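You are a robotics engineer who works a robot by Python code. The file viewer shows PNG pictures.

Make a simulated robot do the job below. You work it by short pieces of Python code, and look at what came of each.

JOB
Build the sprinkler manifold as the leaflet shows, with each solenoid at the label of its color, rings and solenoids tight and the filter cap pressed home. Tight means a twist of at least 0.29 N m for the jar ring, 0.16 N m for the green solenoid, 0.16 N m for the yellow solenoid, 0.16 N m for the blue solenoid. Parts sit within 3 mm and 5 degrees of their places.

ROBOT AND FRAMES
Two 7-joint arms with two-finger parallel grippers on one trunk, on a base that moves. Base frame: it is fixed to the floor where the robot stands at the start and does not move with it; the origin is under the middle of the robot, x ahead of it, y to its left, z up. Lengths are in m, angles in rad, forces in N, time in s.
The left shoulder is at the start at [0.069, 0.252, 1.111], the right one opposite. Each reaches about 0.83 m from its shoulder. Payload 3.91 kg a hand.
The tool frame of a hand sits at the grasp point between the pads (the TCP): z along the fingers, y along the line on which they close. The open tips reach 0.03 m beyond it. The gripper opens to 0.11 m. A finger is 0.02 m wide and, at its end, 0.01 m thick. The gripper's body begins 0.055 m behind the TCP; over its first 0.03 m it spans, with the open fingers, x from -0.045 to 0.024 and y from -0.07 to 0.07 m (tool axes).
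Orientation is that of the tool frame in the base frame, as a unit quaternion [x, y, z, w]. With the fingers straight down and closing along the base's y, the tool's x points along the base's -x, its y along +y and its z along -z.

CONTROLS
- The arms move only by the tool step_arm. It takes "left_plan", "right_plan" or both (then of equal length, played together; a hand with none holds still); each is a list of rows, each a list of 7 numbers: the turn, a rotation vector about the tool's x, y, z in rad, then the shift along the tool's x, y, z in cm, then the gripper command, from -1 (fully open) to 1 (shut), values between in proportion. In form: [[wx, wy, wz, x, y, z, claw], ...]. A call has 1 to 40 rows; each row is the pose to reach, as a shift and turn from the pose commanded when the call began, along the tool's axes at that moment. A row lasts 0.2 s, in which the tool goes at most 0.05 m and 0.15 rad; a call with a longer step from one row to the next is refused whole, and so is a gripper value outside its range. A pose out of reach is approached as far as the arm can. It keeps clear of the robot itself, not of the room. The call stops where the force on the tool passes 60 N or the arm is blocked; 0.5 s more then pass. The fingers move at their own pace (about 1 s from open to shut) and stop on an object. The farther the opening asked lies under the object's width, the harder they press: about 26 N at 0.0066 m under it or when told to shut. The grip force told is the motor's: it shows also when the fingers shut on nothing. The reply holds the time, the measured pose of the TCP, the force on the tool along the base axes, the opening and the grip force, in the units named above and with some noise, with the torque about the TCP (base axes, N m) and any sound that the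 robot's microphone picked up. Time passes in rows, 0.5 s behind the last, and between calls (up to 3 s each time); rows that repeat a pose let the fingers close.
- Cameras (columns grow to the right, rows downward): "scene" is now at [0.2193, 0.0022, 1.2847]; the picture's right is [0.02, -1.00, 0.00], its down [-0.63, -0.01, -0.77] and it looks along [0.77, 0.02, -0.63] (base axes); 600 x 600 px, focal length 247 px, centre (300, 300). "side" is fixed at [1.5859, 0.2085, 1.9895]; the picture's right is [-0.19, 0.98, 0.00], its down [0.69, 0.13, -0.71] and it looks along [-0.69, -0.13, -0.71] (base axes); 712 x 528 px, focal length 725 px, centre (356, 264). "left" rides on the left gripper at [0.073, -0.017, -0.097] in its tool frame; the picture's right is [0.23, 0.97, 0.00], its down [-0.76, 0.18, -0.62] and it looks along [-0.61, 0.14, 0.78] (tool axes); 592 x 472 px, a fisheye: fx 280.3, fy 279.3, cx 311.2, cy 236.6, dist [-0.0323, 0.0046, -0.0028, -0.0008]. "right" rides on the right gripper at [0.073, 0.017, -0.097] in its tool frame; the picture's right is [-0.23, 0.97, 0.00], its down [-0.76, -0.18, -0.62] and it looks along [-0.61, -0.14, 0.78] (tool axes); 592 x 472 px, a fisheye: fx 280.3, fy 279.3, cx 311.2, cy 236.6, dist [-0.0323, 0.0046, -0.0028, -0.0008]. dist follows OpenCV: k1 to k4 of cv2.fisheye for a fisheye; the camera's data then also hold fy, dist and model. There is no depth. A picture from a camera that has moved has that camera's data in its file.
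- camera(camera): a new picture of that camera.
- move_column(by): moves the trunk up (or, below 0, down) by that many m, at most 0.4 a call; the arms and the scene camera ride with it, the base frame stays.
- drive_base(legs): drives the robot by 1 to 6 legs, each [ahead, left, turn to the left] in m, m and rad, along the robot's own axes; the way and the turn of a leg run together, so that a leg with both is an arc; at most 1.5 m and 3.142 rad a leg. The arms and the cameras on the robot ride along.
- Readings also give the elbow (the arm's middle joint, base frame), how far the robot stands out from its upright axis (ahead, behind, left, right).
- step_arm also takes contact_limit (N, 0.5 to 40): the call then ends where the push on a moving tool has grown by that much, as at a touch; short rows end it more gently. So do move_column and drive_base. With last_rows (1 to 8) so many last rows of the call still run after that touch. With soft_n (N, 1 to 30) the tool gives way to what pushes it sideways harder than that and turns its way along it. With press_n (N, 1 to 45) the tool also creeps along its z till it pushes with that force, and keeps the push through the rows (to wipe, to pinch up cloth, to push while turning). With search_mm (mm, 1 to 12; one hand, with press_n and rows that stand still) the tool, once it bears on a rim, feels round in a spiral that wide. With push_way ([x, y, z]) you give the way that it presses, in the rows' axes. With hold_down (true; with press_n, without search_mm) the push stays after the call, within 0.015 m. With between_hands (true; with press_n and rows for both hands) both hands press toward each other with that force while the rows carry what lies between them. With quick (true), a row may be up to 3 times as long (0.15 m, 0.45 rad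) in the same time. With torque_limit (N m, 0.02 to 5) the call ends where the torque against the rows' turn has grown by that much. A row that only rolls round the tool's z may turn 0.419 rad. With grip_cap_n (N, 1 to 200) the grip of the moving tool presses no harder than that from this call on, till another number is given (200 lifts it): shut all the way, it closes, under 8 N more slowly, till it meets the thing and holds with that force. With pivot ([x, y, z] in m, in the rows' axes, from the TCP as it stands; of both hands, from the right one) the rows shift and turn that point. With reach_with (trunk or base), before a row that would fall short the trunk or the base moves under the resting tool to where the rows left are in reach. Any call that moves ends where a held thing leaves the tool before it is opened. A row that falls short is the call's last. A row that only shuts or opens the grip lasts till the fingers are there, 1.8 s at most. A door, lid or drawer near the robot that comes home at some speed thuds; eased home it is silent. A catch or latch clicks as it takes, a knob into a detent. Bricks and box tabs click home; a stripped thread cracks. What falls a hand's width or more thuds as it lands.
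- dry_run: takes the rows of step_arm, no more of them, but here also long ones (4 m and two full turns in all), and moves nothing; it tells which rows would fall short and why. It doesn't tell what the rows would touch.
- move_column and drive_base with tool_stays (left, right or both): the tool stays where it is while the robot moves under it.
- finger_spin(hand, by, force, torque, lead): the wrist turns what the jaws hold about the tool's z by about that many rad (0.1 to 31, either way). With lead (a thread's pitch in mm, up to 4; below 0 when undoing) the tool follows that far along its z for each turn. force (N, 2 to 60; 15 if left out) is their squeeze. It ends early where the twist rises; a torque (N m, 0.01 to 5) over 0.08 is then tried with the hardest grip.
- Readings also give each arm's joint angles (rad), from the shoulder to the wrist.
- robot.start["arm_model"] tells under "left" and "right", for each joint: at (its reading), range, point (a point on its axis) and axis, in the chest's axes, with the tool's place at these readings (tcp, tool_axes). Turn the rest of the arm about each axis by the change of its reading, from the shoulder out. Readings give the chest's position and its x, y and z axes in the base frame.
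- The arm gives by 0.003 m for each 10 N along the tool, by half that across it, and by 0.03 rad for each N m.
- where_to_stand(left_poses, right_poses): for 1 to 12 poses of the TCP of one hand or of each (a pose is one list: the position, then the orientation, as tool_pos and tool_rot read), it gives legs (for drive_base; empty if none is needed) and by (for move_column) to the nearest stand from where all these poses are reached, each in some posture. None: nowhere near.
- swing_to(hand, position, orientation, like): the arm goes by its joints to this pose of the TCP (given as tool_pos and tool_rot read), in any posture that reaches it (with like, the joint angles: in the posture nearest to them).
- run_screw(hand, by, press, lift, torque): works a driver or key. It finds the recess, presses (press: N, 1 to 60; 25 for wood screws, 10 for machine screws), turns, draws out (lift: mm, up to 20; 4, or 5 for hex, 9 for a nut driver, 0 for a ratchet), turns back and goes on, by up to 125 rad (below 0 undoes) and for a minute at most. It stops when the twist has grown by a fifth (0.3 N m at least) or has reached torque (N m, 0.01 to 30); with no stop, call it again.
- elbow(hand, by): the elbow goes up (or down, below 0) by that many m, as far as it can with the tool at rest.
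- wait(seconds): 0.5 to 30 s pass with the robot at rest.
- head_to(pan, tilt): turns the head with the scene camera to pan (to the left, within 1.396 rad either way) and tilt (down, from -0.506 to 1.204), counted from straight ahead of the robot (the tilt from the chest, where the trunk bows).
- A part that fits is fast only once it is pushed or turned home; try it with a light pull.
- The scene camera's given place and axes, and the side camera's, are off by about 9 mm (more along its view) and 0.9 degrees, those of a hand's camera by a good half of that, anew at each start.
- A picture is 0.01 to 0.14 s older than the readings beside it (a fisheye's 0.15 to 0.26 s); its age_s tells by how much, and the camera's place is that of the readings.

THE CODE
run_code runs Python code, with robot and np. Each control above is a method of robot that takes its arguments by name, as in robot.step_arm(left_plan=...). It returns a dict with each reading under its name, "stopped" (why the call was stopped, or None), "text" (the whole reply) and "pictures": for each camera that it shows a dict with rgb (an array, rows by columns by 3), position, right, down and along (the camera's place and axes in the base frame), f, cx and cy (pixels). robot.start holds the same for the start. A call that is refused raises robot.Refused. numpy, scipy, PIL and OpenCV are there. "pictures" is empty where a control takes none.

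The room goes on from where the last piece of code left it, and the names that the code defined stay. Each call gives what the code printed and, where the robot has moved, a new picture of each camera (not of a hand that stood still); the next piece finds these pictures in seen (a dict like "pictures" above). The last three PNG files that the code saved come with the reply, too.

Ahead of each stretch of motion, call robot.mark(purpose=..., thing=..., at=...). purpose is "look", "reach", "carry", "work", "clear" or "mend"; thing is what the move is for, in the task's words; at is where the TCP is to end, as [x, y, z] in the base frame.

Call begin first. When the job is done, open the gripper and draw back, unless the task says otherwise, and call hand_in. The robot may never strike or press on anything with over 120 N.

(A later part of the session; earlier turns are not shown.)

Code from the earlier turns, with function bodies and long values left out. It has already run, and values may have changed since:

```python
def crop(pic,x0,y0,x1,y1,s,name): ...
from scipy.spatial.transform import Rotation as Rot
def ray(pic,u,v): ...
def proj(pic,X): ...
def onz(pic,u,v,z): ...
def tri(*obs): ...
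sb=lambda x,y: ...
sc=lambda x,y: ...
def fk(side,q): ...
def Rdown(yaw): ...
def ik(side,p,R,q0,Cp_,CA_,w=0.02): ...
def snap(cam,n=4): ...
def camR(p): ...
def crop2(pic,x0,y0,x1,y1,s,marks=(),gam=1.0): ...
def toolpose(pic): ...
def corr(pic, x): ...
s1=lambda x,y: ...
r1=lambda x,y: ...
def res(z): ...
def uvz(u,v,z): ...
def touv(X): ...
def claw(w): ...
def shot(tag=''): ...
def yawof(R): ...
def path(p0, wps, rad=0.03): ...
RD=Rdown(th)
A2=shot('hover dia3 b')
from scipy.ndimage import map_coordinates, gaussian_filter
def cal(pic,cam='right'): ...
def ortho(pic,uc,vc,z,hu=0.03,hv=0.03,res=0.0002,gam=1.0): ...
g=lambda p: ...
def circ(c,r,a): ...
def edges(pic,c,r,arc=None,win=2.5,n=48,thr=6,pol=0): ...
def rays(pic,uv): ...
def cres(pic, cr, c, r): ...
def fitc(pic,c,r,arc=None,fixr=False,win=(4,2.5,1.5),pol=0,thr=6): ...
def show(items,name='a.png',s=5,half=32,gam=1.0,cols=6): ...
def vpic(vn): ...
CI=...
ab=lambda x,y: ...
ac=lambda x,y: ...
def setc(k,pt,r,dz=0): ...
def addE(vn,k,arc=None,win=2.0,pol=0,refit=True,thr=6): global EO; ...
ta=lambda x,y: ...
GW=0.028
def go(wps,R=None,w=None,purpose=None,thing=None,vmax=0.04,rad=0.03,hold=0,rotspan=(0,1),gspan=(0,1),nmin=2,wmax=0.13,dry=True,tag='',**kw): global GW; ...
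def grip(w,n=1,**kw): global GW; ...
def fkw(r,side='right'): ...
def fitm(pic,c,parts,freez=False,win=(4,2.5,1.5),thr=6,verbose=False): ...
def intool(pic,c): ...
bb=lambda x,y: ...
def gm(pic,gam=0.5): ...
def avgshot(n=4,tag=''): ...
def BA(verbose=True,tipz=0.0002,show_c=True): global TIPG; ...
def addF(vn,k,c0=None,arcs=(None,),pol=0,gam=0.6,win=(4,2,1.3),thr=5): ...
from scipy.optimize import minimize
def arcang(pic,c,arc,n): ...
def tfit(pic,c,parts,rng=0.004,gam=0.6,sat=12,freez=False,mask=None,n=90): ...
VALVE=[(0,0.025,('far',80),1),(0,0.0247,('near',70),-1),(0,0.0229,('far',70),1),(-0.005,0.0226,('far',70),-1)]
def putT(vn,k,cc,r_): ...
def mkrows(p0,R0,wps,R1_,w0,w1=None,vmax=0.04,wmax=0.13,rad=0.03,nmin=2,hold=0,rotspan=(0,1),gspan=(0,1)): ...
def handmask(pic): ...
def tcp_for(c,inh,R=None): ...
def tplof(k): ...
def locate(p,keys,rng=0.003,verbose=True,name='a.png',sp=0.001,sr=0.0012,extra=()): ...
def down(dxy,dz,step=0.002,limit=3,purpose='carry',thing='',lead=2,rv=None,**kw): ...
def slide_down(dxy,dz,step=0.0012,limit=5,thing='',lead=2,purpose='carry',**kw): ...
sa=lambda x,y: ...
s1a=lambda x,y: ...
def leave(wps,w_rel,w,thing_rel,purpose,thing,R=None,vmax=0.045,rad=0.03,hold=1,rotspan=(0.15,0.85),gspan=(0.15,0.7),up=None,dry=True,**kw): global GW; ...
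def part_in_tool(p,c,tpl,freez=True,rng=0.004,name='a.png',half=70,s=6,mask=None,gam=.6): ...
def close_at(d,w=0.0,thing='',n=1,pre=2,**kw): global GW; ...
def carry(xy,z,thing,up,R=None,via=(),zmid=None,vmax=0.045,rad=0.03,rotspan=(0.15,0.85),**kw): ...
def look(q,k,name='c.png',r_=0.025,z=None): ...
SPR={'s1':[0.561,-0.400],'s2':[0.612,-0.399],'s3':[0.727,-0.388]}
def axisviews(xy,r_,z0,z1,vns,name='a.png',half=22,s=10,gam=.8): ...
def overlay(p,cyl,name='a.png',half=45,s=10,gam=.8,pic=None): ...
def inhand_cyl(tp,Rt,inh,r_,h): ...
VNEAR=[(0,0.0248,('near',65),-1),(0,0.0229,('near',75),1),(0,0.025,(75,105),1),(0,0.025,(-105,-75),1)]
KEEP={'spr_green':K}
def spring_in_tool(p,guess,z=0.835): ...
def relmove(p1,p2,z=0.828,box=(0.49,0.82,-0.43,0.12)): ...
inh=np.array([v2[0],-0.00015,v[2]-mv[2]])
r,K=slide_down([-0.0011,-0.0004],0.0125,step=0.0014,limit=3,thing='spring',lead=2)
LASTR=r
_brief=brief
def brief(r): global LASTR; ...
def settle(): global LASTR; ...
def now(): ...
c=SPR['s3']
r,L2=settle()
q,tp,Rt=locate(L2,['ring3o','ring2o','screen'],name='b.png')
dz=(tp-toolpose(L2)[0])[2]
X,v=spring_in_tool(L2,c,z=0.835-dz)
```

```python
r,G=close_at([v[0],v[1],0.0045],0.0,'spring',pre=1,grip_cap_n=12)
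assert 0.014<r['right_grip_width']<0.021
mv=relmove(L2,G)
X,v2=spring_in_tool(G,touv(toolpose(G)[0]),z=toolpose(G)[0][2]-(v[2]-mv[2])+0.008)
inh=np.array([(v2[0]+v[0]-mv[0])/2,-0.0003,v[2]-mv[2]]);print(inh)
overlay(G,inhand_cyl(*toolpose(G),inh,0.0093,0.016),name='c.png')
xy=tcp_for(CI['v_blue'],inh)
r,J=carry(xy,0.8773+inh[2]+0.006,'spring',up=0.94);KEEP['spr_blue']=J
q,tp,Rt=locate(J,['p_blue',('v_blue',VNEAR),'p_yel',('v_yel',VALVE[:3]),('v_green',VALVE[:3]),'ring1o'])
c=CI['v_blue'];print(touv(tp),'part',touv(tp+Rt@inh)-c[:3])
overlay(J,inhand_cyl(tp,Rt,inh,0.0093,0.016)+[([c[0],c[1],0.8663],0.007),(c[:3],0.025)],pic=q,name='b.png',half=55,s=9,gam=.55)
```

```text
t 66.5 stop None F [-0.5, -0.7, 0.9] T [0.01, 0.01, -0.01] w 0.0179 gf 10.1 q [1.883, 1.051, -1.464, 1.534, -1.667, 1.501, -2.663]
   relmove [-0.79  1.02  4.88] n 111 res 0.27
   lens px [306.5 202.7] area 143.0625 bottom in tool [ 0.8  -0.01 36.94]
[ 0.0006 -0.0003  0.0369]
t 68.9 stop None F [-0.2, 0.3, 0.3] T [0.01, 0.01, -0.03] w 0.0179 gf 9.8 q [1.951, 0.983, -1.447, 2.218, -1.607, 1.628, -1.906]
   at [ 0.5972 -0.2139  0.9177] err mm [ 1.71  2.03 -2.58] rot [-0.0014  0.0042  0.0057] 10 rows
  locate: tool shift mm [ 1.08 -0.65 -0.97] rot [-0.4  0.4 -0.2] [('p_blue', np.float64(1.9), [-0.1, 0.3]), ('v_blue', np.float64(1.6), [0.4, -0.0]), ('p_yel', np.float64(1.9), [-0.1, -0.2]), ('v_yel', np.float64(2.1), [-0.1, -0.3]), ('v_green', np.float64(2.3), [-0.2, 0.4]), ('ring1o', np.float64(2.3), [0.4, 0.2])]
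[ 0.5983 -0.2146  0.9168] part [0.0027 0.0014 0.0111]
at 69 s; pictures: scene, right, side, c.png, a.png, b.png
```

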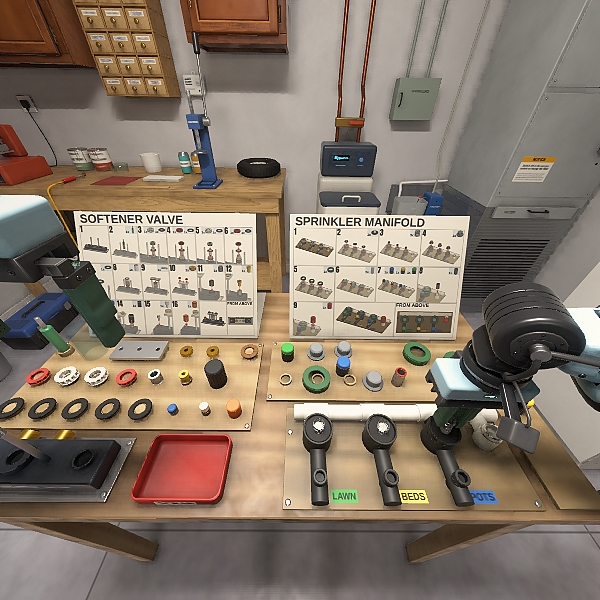

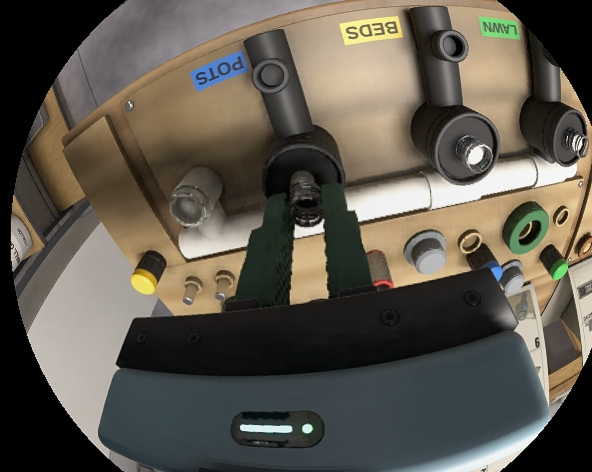

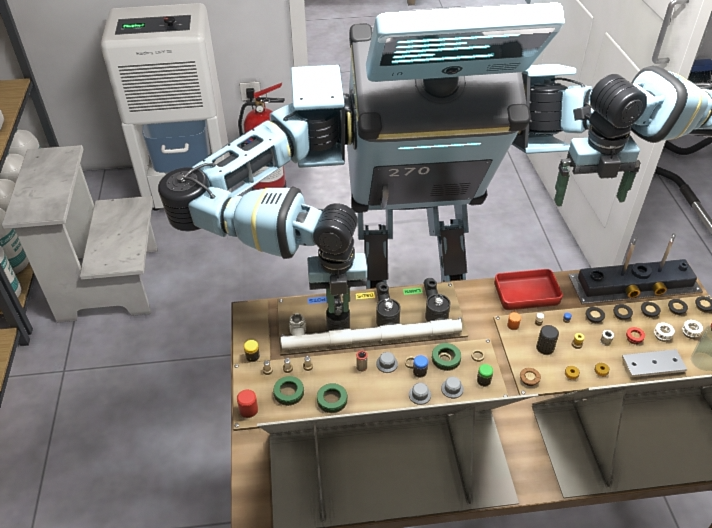

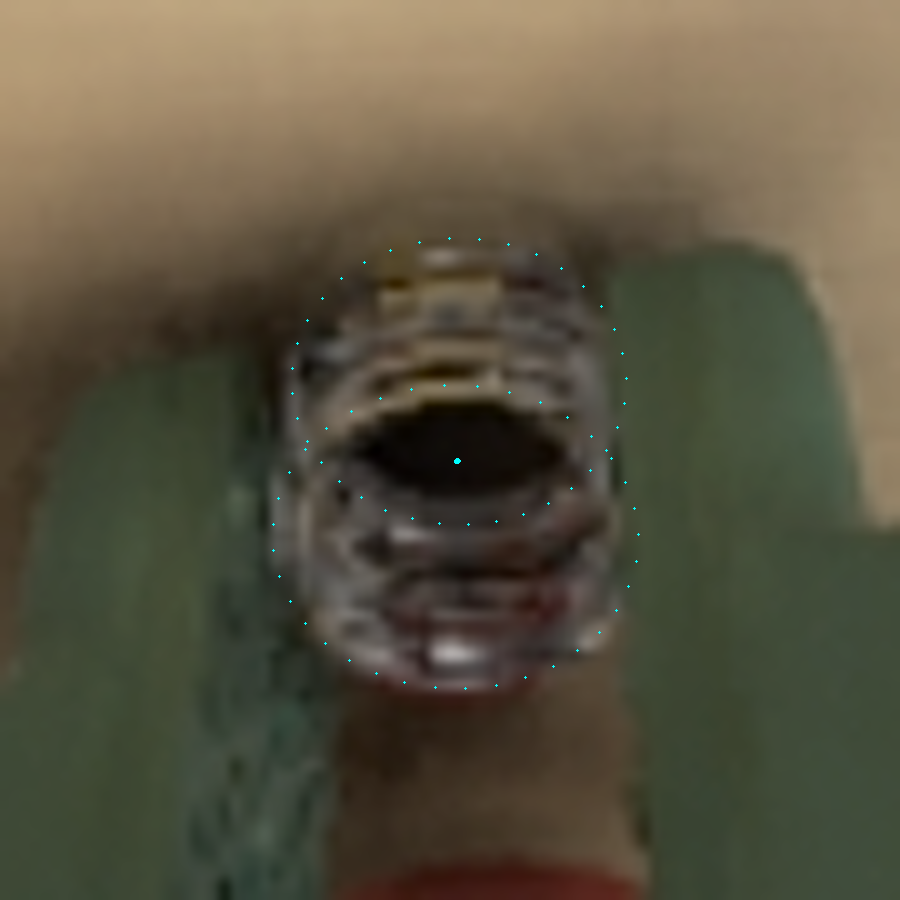

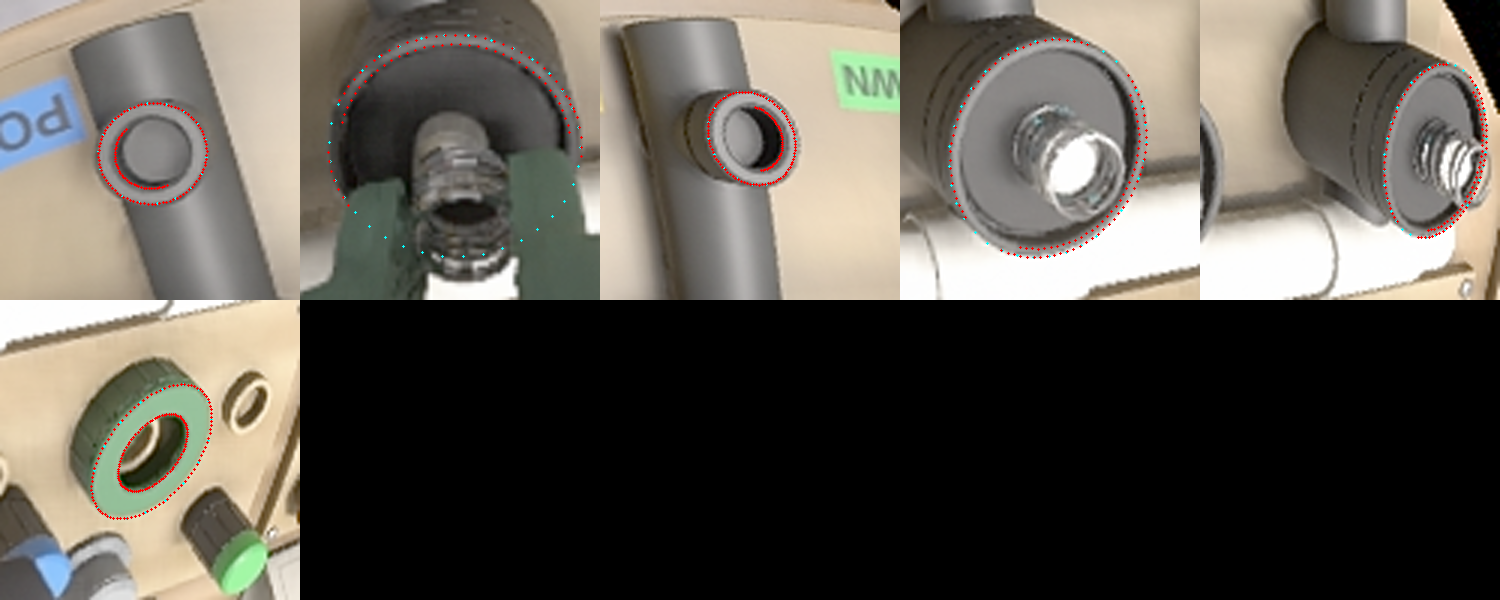

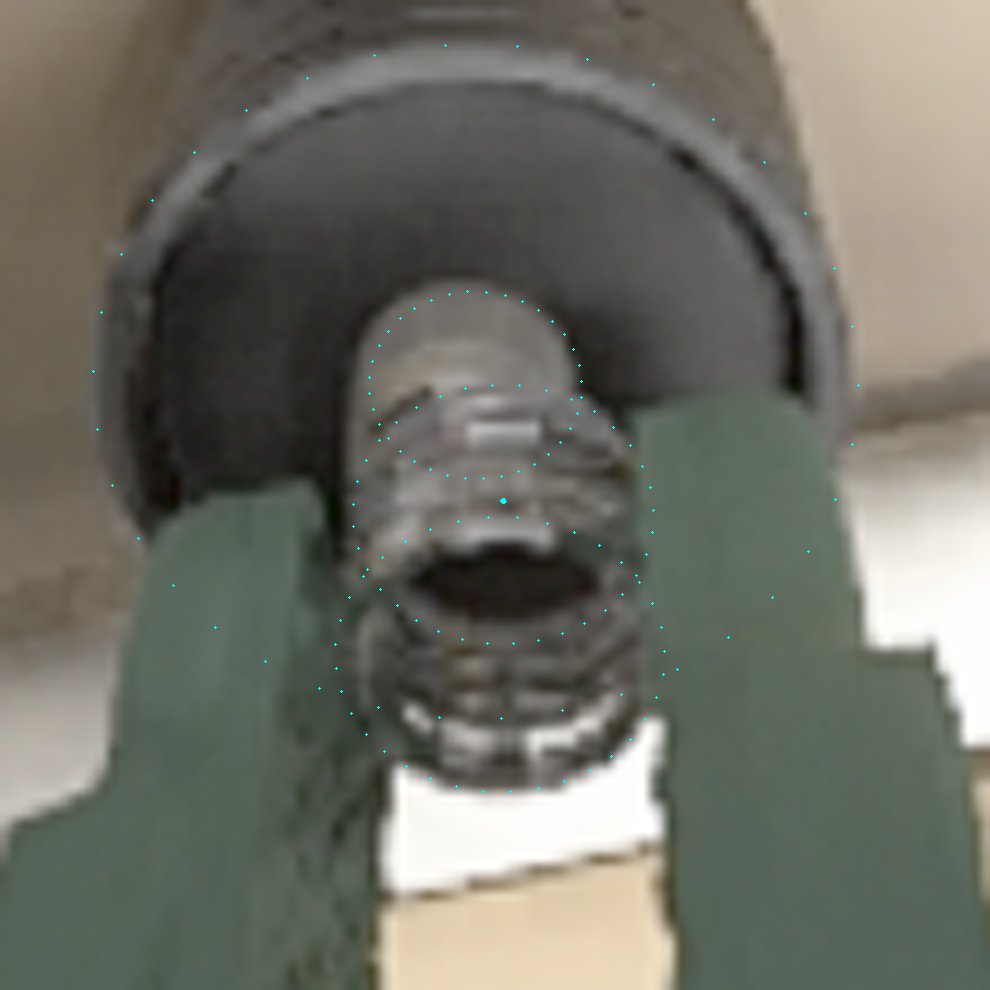

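```python
r,K=slide_down([-0.0032,-0.0019],0.0155,step=0.0016,limit=3,thing='spring',lead=2)
q,tp,Rt=locate(K,['p_blue',('v_blue',VNEAR),'p_yel',('v_yel',VALVE[:3]),('v_green',VALVE[:3]),'ring1o'],name=None)
print(touv(tp),'part',touv(tp+Rt@inh)-c[:3])
overlay(K,inhand_cyl(tp,Rt,inh,0.0093,0.016)+[(c[:3],0.025)],pic=q,name='b.png',half=55,s=9,gam=.55)
```

```text
t 71.4 stop stopped in row 7 (right hand): the force on the tool changed by as muc F [0.1, 0.1, 0.2] T [0.0, 0.04, -0.01] w 0.0179 gf 10.2 q [1.943, 1.0, -1.445, 2.234, -1.613, 1.625, -1.908]
   at [ 0.5932 -0.2184  0.9148] moved [-4.14 -3.74 -3.05]
  locate: tool shift mm [ 0.76  0.57 -0.83] rot [-0.1  0.   1.1] [('p_blue', np.float64(1.8), [-0.1, 0.2]), ('v_blue', np.float64(1.2), [0.2, -0.2]), ('p_yel', np.float64(1.8), [0.3, -0.1]), ('v_yel', np.float64(2.0), [-0.3, -0.3]), ('v_green', np.float64(2.3), [-0.3, 0.7]), ('ring1o', np.float64(2.2), [0.2, 0.3])]
[ 0.594  -0.2178  0.9139] part [-0.0016 -0.0018  0.0082]
at 71 s; pictures: scene, right, side, b.png
```

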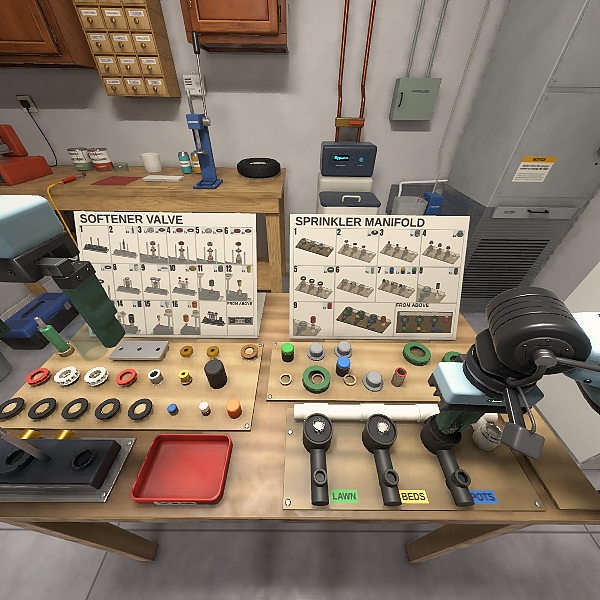

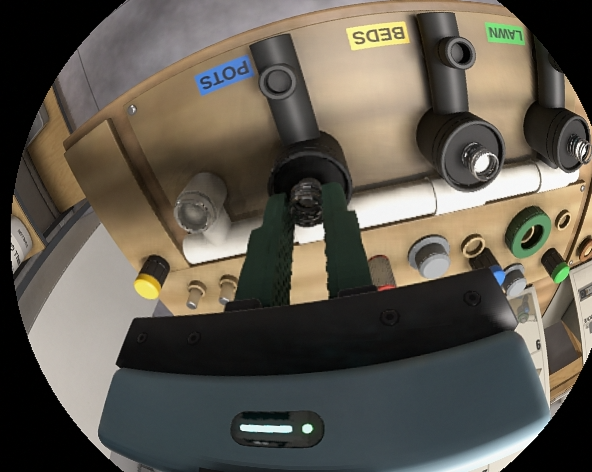

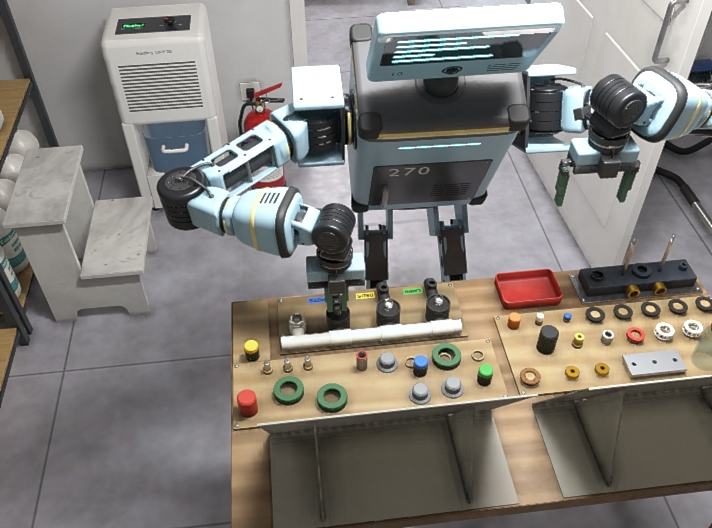

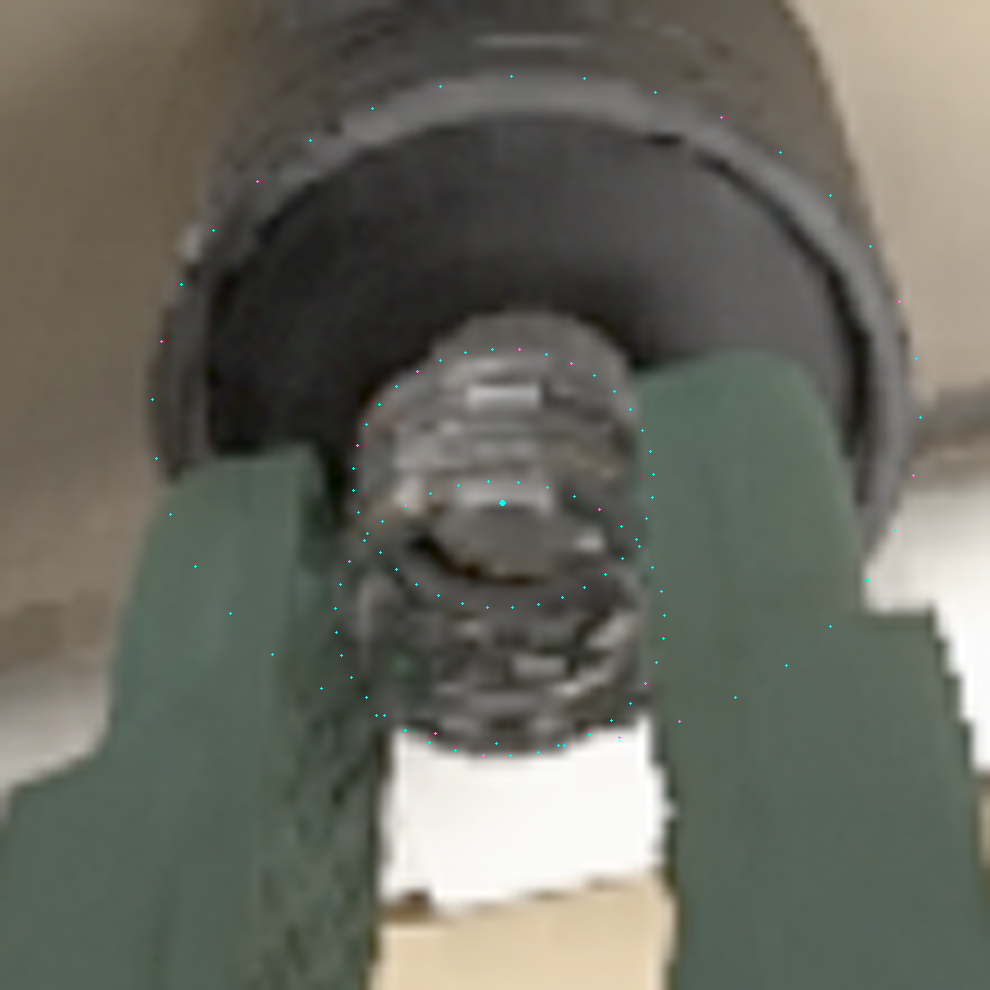

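```python
r,K=slide_down([0.0010,0.0013],0.0128,step=0.0014,limit=3,thing='spring',lead=2)
q,tp,Rt=locate(K,['p_blue',('v_blue',VNEAR),'p_yel',('v_yel',VALVE[:3]),('v_green',VALVE[:3]),'ring1o'],name=None)
print(touv(tp),'part',touv(tp+Rt@inh)-c[:3])
overlay(K,inhand_cyl(tp,Rt,inh,0.0093,0.016)+[(c[:3],0.025)],pic=q,name='b.png',half=55,s=9,gam=.55)
```

```text
t 74.3 stop stopped in row 12 (right hand): the force on the tool changed by as mu F [0.3, 0.3, -0.1] T [-0.04, 0.03, 0.02] w 0.0179 gf 9.8 q [1.92, 0.993, -1.456, 2.229, -1.642, 1.611, -1.906]
   at [ 0.5954 -0.2164  0.904 ] moved [  2.44   2.11 -11.08]
  locate: tool shift mm [-0.29  0.13 -0.79] rot [0.  0.2 0.8] [('p_blue', np.float64(1.8), [-0.2, 0.3]), ('v_blue', np.float64(1.2), [0.3, -0.3]), ('p_yel', np.float64(1.8), [0.3, -0.2]), ('v_yel', np.float64(1.9), [-0.5, -0.4]), ('v_green', np.float64(2.3), [-0.3, 0.9]), ('ring1o', np.float64(2.2), [0.3, 0.4])]
[ 0.5951 -0.2163  0.9032] part [-0.0005 -0.0003 -0.0025]
at 74 s; pictures: scene, right, side, b.png
```

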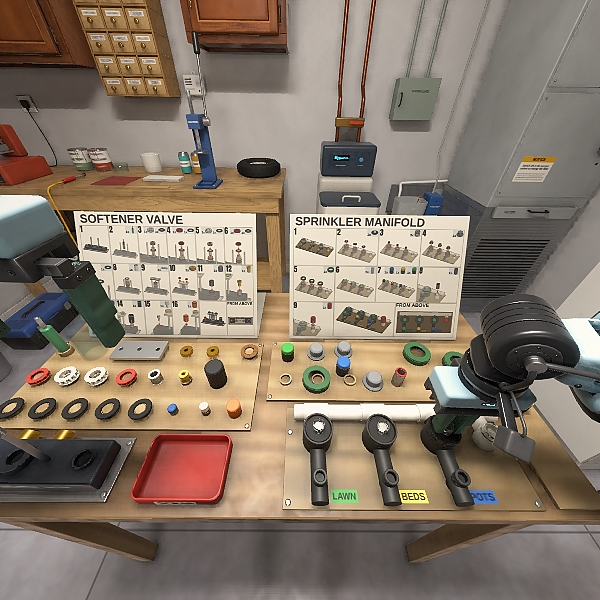

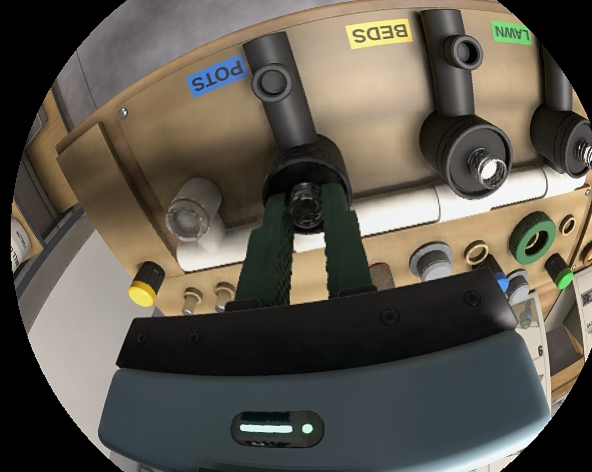

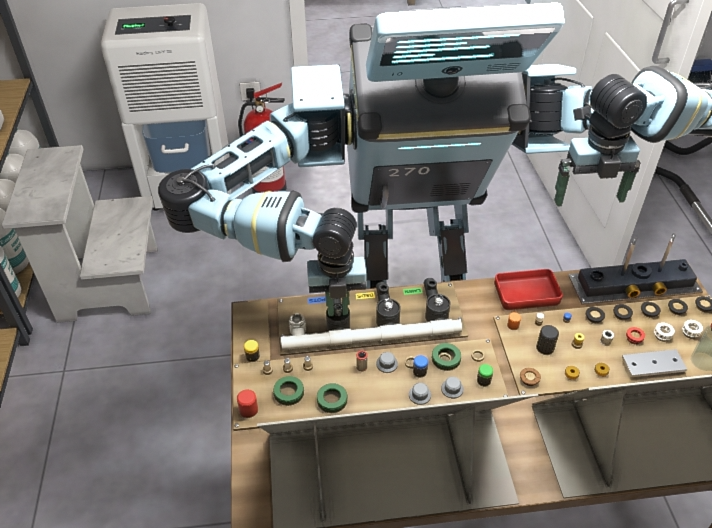

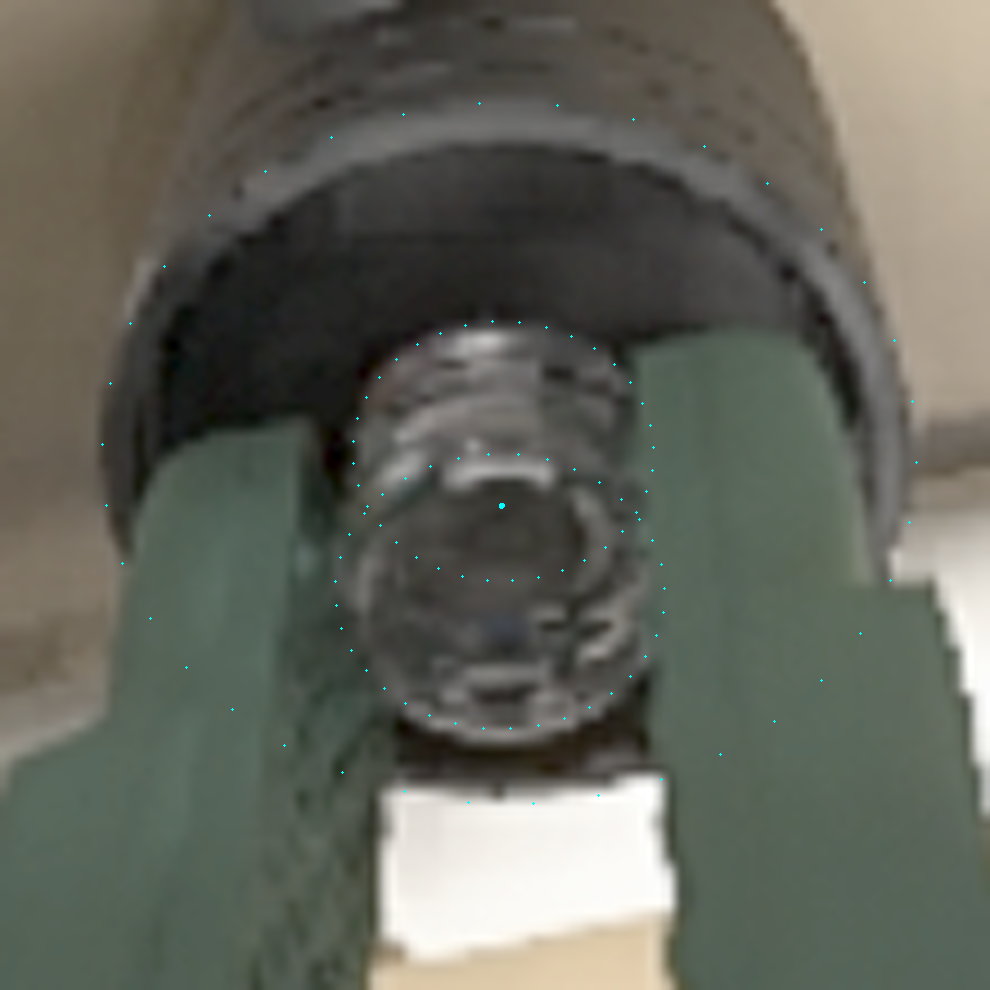

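```python
CI['v_green'][0]-=0.0003;CI['v_green'][1]+=0.0002;CI['v_yel'][0]+=0.0002;CI['v_yel'][1]-=0.0002
BON={'b1':[0.778,-0.008],'b2':[0.786,-0.072],'b3':[0.706,-0.126]}
BT=lambda rf,rd,h:[(0,rf,('near',70),0),(h,rd,('far',80),0)]
its=[];obsb={k:[] for k in BON}
for k in BON:
    for vn in('I','A','B','S1','D'):
        pic=vpic(vn);cc,it,sc0=tfit(pic,[*BON[k],0.828],[(0,0.0217,('near',75),0),(0.0205,0.0135,('far',80),0)],rng=0.004,gam=1);print(k,vn,cc,round(sc0,2));its.append(it)
show(its,s=4,half=36,cols=5)
```

```text
b1 I [ 0.7743 -0.0099  0.828 ] 0.5
b1 A [ 0.7762 -0.0091  0.828 ] 2.05
b1 B [ 0.7765 -0.0068  0.828 ] 1.59
b1 S1 [ 0.7746 -0.0082  0.828 ] 2.11
b1 D [ 0.7794 -0.0085  0.828 ] 1.86
b2 I [ 0.7837 -0.0732  0.828 ] 2.05
b2 A [ 0.7844 -0.0737  0.828 ] 2.23
b2 B [ 0.7868 -0.0719  0.828 ] 2.06
b2 S1 [ 0.7857 -0.0709  0.828 ] 2.25
b2 D [ 0.7876 -0.0729  0.828 ] 2.05
b3 I [ 0.7034 -0.1273  0.828 ] 1.94
b3 A [ 0.7043 -0.1277  0.828 ] 2.01
b3 B [ 0.7042 -0.1277  0.828 ] 2.01
b3 S1 [ 0.7032 -0.1266  0.828 ] 2.07
b3 D [ 0.7074 -0.1267  0.828 ] 1.96
at 74 s; pictures: a.png
```

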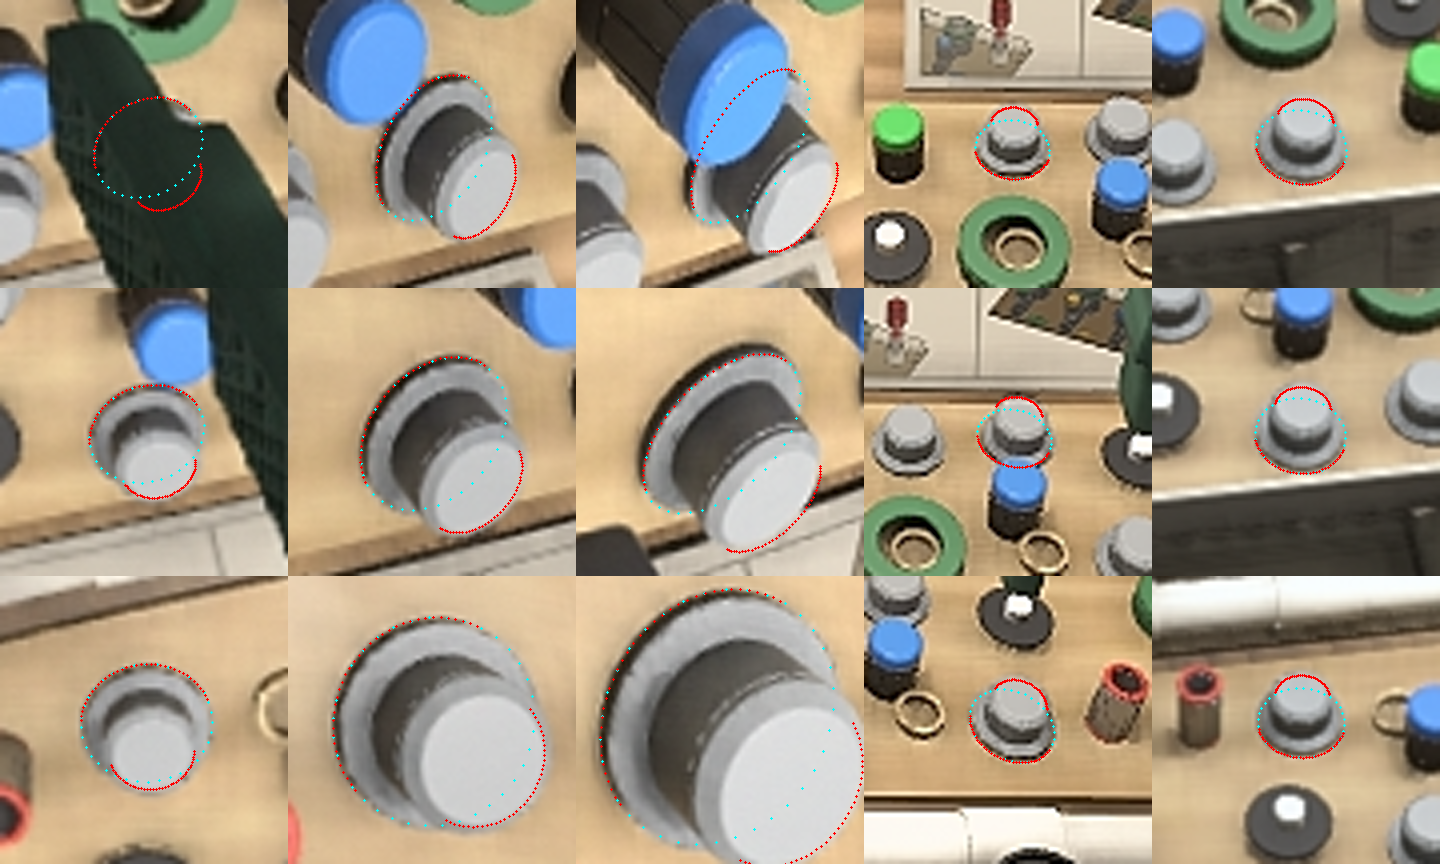

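```python
def prep(pic,gam=1.0):
    from scipy.ndimage import spline_filter
    img=(pic['rgb']/255.)**gam*255;sm=np.stack([gaussian_filter(img[...,k],0.6) for k in range(3)],-1);gy,gx=np.gradient(sm,axis=(0,1))
    return [spline_filter(gx[...,k]) for k in range(3)],[spline_filter(gy[...,k]) for k in range(3)]
def cscore(pic,G_,c,r_,arc,pol,sat=12):
    a=arcang(pic,c,arc,90);q_=proj(pic,circ(c,r_,a));t=proj(pic,circ(c,r_,a+1e-3))-q_;t/=np.linalg.norm(t,axis=1)[:,None];N=np.c_[t[:,1],-t[:,0]];N*=np.sign(((proj(pic,circ(c,r_*1.05,a))-q_)*N).sum(1))[:,None]
    co=[q_[:,1],q_[:,0]];gr=np.stack([map_coordinates(G_[0][k],co,prefilter=False,mode='nearest')*N[:,0]+map_coordinates(G_[1][k],co,prefilter=False,mode='nearest')*N[:,1] for k in range(3)],1)
    v=np.sqrt((gr**2).mean(1)) if pol==0 else pol*gr.mean(1);return np.arcsinh(v/sat*2).sum()/90
def mfit(pics,model,x0,gam=1.0,step=0.4):
    Gs=[prep(p,gam) for p in pics]
    f=lambda x:-sum(cscore(p,G_,*m) for p,G_ in zip(pics,Gs) for m in model(x/1e3))
    x=np.array(x0)*1e3
    for it_ in range(2):
        o=minimize(f,x,method='Nelder-Mead',options=dict(xatol=0.02,fatol=1e-4,initial_simplex=np.vstack([x,x+step*np.eye(len(x))])));x=o.x
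    return x/1e3,-o.fun/len(pics)
ql,_,_=locate(KEEP['spr_blue'],['p_blue',('v_blue',VNEAR),'p_yel',('v_yel',VALVE[:3]),'ring1o'],name=None,verbose=False)
pics=[vpic('A'),vpic('B'),vpic('I'),ql]
def bmodel(x):
    u,v,zb,rf,zf,rd,zt,rt=x
    return [([u,v,zb],rf,('near',65),1),([u,v,zf],rf-0.0002,('near',65),-1),([u,v,zf],rd,('near',60),1),([u,v,zt],rt,('near',100),-1)]
x,s_=mfit(pics,bmodel,[0.7042,-0.1275,0.8272,0.0218,0.8297,0.0148,0.8495,0.0125]);print(x,s_)
show([(p,[(m[0],m[1]) for m in bmodel(x)],None) for p in pics],s=5,half=38,cols=4)
```

```text
[ 0.7048 -0.1272  0.825   0.0212  0.8295  0.0147  0.8491  0.0124] 3.5255692409593946
at 74 s; pictures: a.png
```

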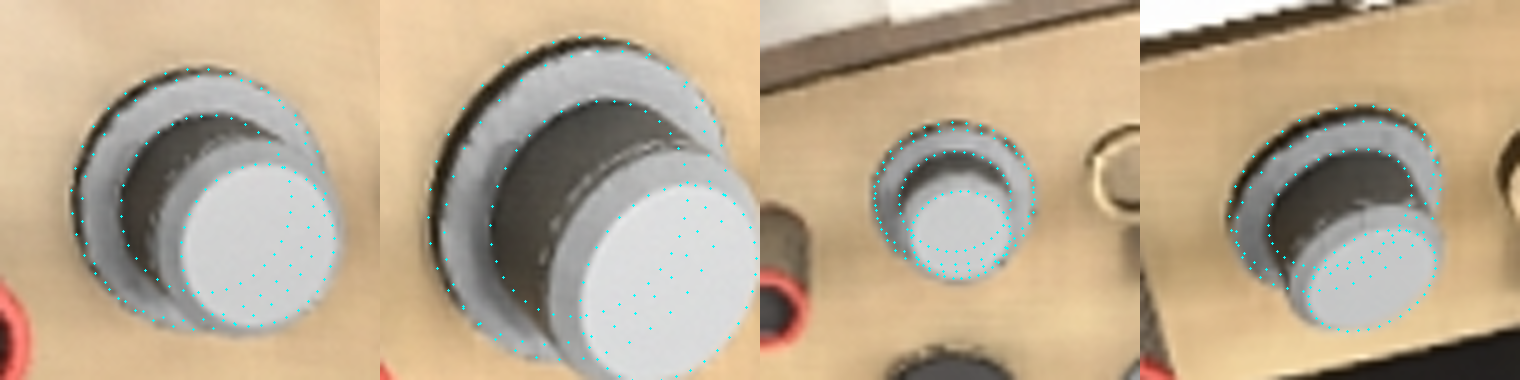

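```python
BON['b3']=[0.7048,-0.1272];BON['b2']=[0.7853,-0.073];BON['b1']=[0.7767,-0.0087]
pn=cal(A2);tp_,Rt_=toolpose(A2)
for nm,xy in[('tip in',(820,214)),('tip out',(975,195)),('a',(1020,265)),('step in',(1060,438)),('step out',(1140,442)),('b',(1185,580)),('c',(1240,800))]:
    o,d=ray(pn,*ta(*xy));o=Rt_.T@(o-tp_);d=Rt_.T@d;X=o+d*(0.0093-o[0])/d[0];print(nm,np.round([X[1]*1e3-14.05,X[2]*1e3],1))
for uv in[(386,283),(381,256)]:
    o,d=ray(pn,*uv);o=Rt_.T@(o-tp_);d=Rt_.T@d;X=o+d*(0.0093-o[0])/d[0];print(uv,np.round([X[1]*1e3-14.05,X[2]*1e3],1))
```

```text
tip in [ 0.6 29.6]
tip out [ 9.5 28.4]
a [10.9 19.5]
step in [10.6  2.3]
step out [14.3  0.7]
b [ 14.4 -10.5]
c [ 14.1 -25.1]
(386, 283) [ 14.  -41.6]
(381, 256) [ 14.7 -29.3]
at 74 s; pictures: none, as the robot has not moved
```

```python
meas=now
CMD=[tp.copy(),meas()[1]]
def now(): return CMD[0].copy(),CMD[1].copy()
_step=robot.step_arm
def arm(right_plan,**kw):
    r=_step(right_plan=right_plan,**kw);global LASTR;LASTR=r
    p0,R0=CMD;rows=np.array(right_plan,float);special=any(k in kw for k in('press_n','soft_n','search_mm'))
    a,A_=meas()
    if special: CMD[0],CMD[1]=a,A_
    elif r['stopped'] or 'out of reach' in r['text']:
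        Z=np.vstack([np.zeros(7),rows]);t=np.linspace(0,len(Z)-1,50*len(Z));Zi=np.stack([np.interp(t,np.arange(len(Z)),Z[:,k]) for k in range(6)],1)
        Pp=p0+(Zi[:,3:6]/100)@R0.T;Rs=Rot.from_matrix(R0)*Rot.from_rotvec(Zi[:,:3])
        cost=np.linalg.norm(Pp-a,axis=1)+0.1*(Rs.inv()*Rot.from_matrix(A_)).magnitude();j=int(np.argmin(cost));CMD[0],CMD[1]=Pp[j],Rs[j].as_matrix()
    else:
        CMD[0]=p0+R0@(rows[-1,3:6]/100);CMD[1]=R0@Rot.from_rotvec(rows[-1,:3]).as_matrix()
    return r
def blend(p,R,k=0.25):
    e=p-CMD[0];er=Rot.from_matrix(CMD[1].T@R).as_rotvec();print('   true-cmd mm',np.round(touv(e)*1e3,2),'mrad',np.round(er*1e3,1))
    CMD[0]=CMD[0]+k*e;CMD[1]=CMD[1]@Rot.from_rotvec(k*er).as_matrix();return touv(e)*(1-k)
def go(wps,R=None,w=None,purpose=None,thing=None,vmax=0.04,rad=0.03,rotspan=(0,1),gspan=(0,1),nmin=2,wmax=0.13,**kw):
    global GW
    p0,R0=now();R=RD if R is None else R;W=[uvz(*x) for x in wps]
    rows=mkrows(p0,R0,W,R,GW,w,vmax=vmax,rad=rad,rotspan=rotspan,gspan=gspan,nmin=nmin,wmax=wmax)
    t_=robot.dry_run(right_plan=rows)['text']
    if 'every row is in reach' not in t_: print('DRY:',t_);raise RuntimeError('dry')
    robot.mark(purpose=purpose,thing=thing,at=[float(x) for x in W[-1]])
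    r=arm(rows,**kw)
    if w is not None: GW=w
    brief(r);return r,None
def leave(wps,w_rel,w,thing_rel,purpose,thing,R=None,vmax=0.045,rad=0.03,rotspan=(0.15,0.85),gspan=(0.15,0.7),up=None,wmax=0.13,**kw):
    global GW
    p0,R0=now();R=RD if R is None else R;h=touv(p0)
    W=[uvz(h[0],h[1],up)]+[uvz(*x) for x in wps]
    rows=mkrows(p0,R0,W,R,w_rel,w,vmax=vmax,rad=rad,rotspan=rotspan,gspan=gspan,wmax=wmax)
    t_=robot.dry_run(right_plan=rows)['text']
    if 'every row is in reach' not in t_: print('DRY:',t_);raise RuntimeError('dry')
    if abs(GW-w_rel)>1e-4:
        robot.mark(purpose='clear',thing=thing_rel,at=[float(x) for x in uvz(h[0],h[1],up)])
        r=arm([[0,0,0,0,0,0,claw(w_rel)]]);GW=w_rel;brief(r)
    robot.mark(purpose=purpose,thing=thing,at=[float(x) for x in W[-1]])
    r=arm(rows,**kw);GW=w;brief(r);return settle()
def close_at(d,w=0.0,thing='',n=1,pre=2,**kw):
    global GW
    p0,R0=now();d=np.array(d,float);robot.mark(purpose='reach',thing=thing,at=[float(x) for x in p0+R0@d]);sh=[float(x) for x in d*100]
    r=arm([[0,0,0,*sh,claw(GW)]]*pre+[[0,0,0,*sh,claw(w)]]*n,**kw);GW=w;brief(r);return r,avgshot()
def slide_down(dxy,dz,step=0.0012,limit=5,thing='',lead=2,purpose='carry',sink=0.0,**kw):
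    p0,R0=now();n=int(np.ceil((dz-sink)/step));ds=[uvz(dxy[0]*i/lead,dxy[1]*i/lead,-sink*i/lead) for i in range(1,lead+1)]+[uvz(dxy[0],dxy[1],-sink-(dz-sink)*i/n) for i in range(1,n+1)]
    rows=[[0,0,0,*map(float,R0.T@d*100),claw(GW)] for d in ds]
    robot.mark(purpose=purpose,thing=thing,at=[float(x) for x in p0+ds[-1]])
    r=arm(rows,contact_limit=limit,**kw);brief(r);return r,avgshot()
BONT=[(0.0035,0.0212,('near',50),-1),(0.0035,0.0147,('near',60),1),(0.0231,0.0124,('near',100),-1),(0.0231,0.0124,('far',35),-1)]
c=BON['b3']
r,L2=leave([[c[0],c[1],0.925],[c[0],c[1],0.867]],0.028,0.042,'spring','reach','bonnet',up=0.94);KEEP['b3']=L2
q,tp,Rt=locate(L2,['ring1o','screen',('v_yel',VALVE[:3]),'ring2o'],name='b.png');e=blend(tp,Rt)
def find(q,tp,Rt,c,tpl,name='a.png',rng=0.004,gam=.8,half=60,s=7,**kw):
    cc,it,sc0=tfit(q,c,tpl,rng=rng,gam=gam,**kw);v=Rt.T@(uvz(*cc)-tp);print('   part',cc,'in tool mm',np.round(v*1e3,2),'score',round(sc0,2))
    if name: show([it],name=name,s=s,half=half,gam=.7)
    return cc,v
cc,v=find(q,tp,Rt,[*c,0.826],BONT)
```

```text
t 75.0 stop None F [0.6, 0.8, 1.0] T [0.0, 0.0, 0.04] w 0.028 gf 0.0 q [1.92, 0.993, -1.456, 2.231, -1.642, 1.611, -1.906]
t 76.8 stop None F [0.3, 0.1, -0.4] T [0.02, -0.05, 0.01] w 0.0447 gf 0.2 q [1.894, 0.595, -1.499, 1.74, -1.723, 1.564, -2.005]
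  locate: tool shift mm [ 1.52 -0.06 -1.45] rot [-0.1  1.9 -0.6] [('ring1o', np.float64(1.9), [0.2, 0.1]), ('screen', np.float64(0.8), [2.4, -0.2]), ('v_yel', np.float64(2.0), [-0.3, 0.0]), ('ring2o', np.float64(0.9), [-0.1, 0.1])]
   true-cmd mm [-1.06 -0.93  0.3 ] mrad [-2.8 -2.9 -6.6]
   part [ 0.7045 -0.1277  0.826 ] in tool mm [-0.6   0.28 41.31] score 0.34
at 77 s; pictures: scene, right, side, b.png, a.png
```

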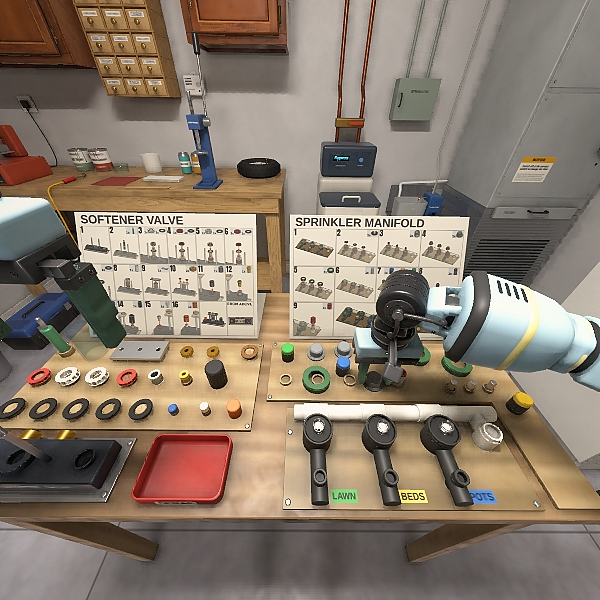

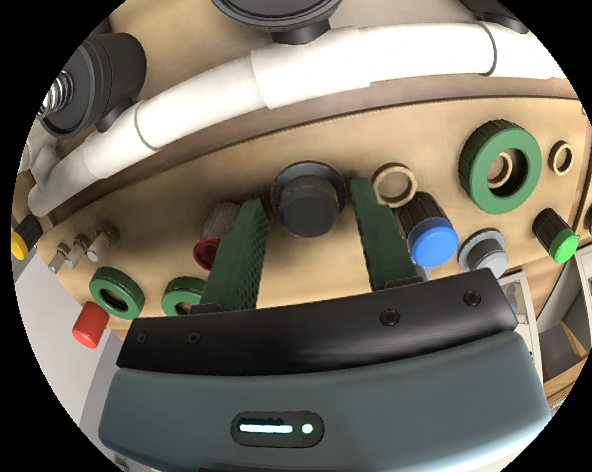

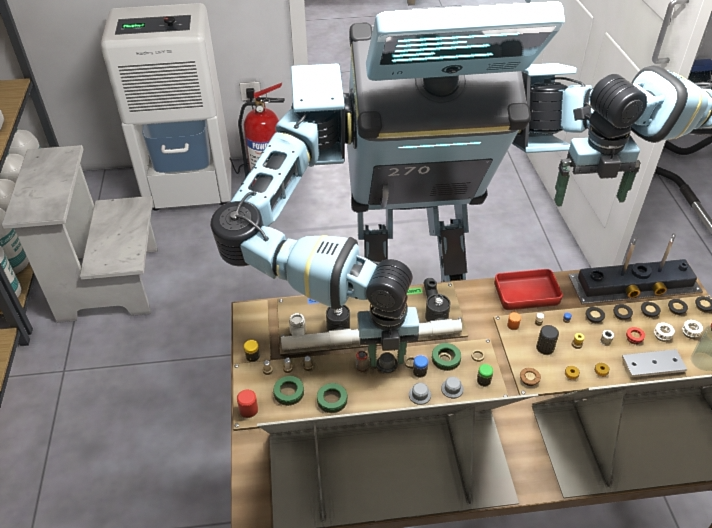

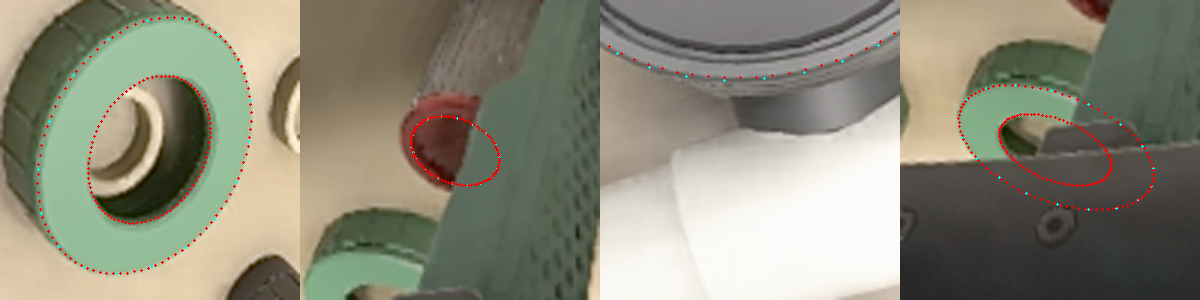

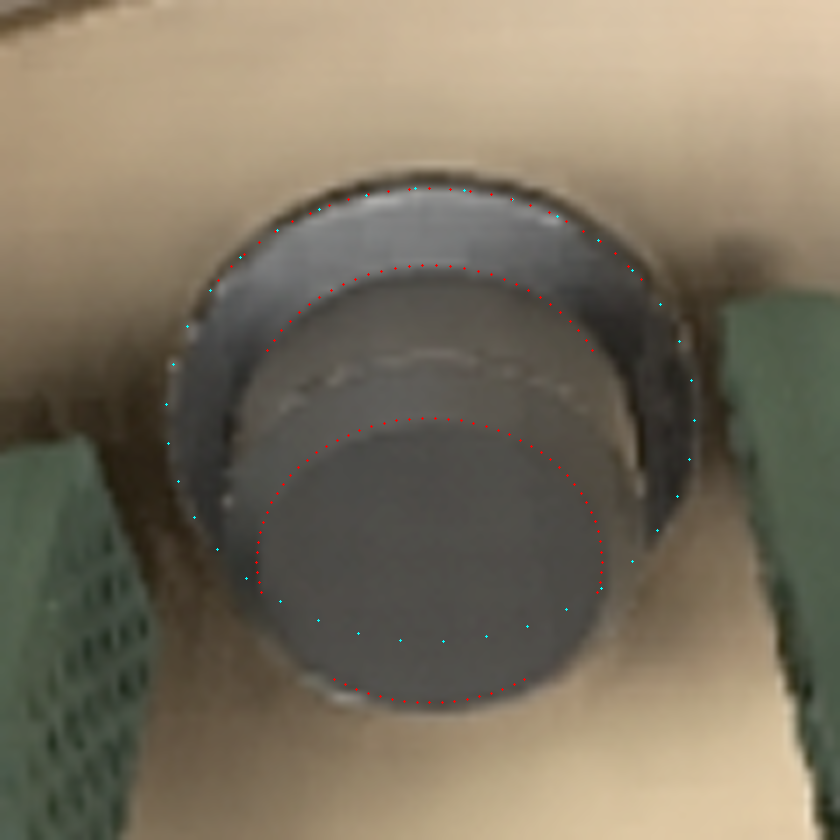

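```python
_mk=mkrows
def mkrows(p0,R0,wps,R1_,w0,w1=None,**kw):
    rows=_mk(p0,R0,wps,R1_,w0,w1,**kw)
    if w1 is not None:
        cur=w0
        for row in rows:
            w=0.055*(1-row[6])
            if abs(w-w1)<0.0045 and abs(w-w0)>1e-6: w=w1
            if abs(w-cur)>=0.0045 or w==w1: cur=w
            row[6]=claw(cur)
    return rows
BONT=[(0.0,0.0213,('near',50),1),(0.0033,0.0212,('near',50),-1),(0.0035,0.0147,('near',55),1),(0.0231,0.0130,('far',35),1)]
cc,v=find(q,tp,Rt,[*c,0.826],BONT,name='a.png')
r,G=close_at([v[0],v[1],0.003],0.0,'bonnet',pre=1,grip_cap_n=20)
assert 0.026<r['right_grip_width']<0.032
mv=relmove(L2,G)
tg,Rg=toolpose(G);BONH=[(0.0,0.0213,('near',50),1),(0.0033,0.0212,('near',50),-1),(0.0035,0.0147,('near',45),1),(0.0231,0.0130,('far',35),1)]
cc,v2=find(cal(G),tg,Rg,touv(tg+Rg@[0,0,v[2]-mv[2]]),BONH,name='b.png',rng=0.003)
inh=v2.copy();print(inh,v-mv)
```

```text
part [ 0.7047 -0.1275  0.826 ] in tool mm [-0.89  0.46 41.31] score 1.67
t 78.2 stop None F [-1.0, 0.0, 2.4] T [-0.02, 0.0, -0.03] w 0.03 gf 17.9 q [1.888, 0.59, -1.503, 1.733, -1.728, 1.56, -2.009]
   relmove [-0.76  0.83  1.78] n 179 res 0.19
   part [ 0.7031 -0.1268  0.8252] in tool mm [ 0.19 -0.11 39.53] score 1.79
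[ 0.0002 -0.0001  0.0395] [-0.0001 -0.0004  0.0395]
at 78 s; pictures: scene, right, side, a.png, b.png
```

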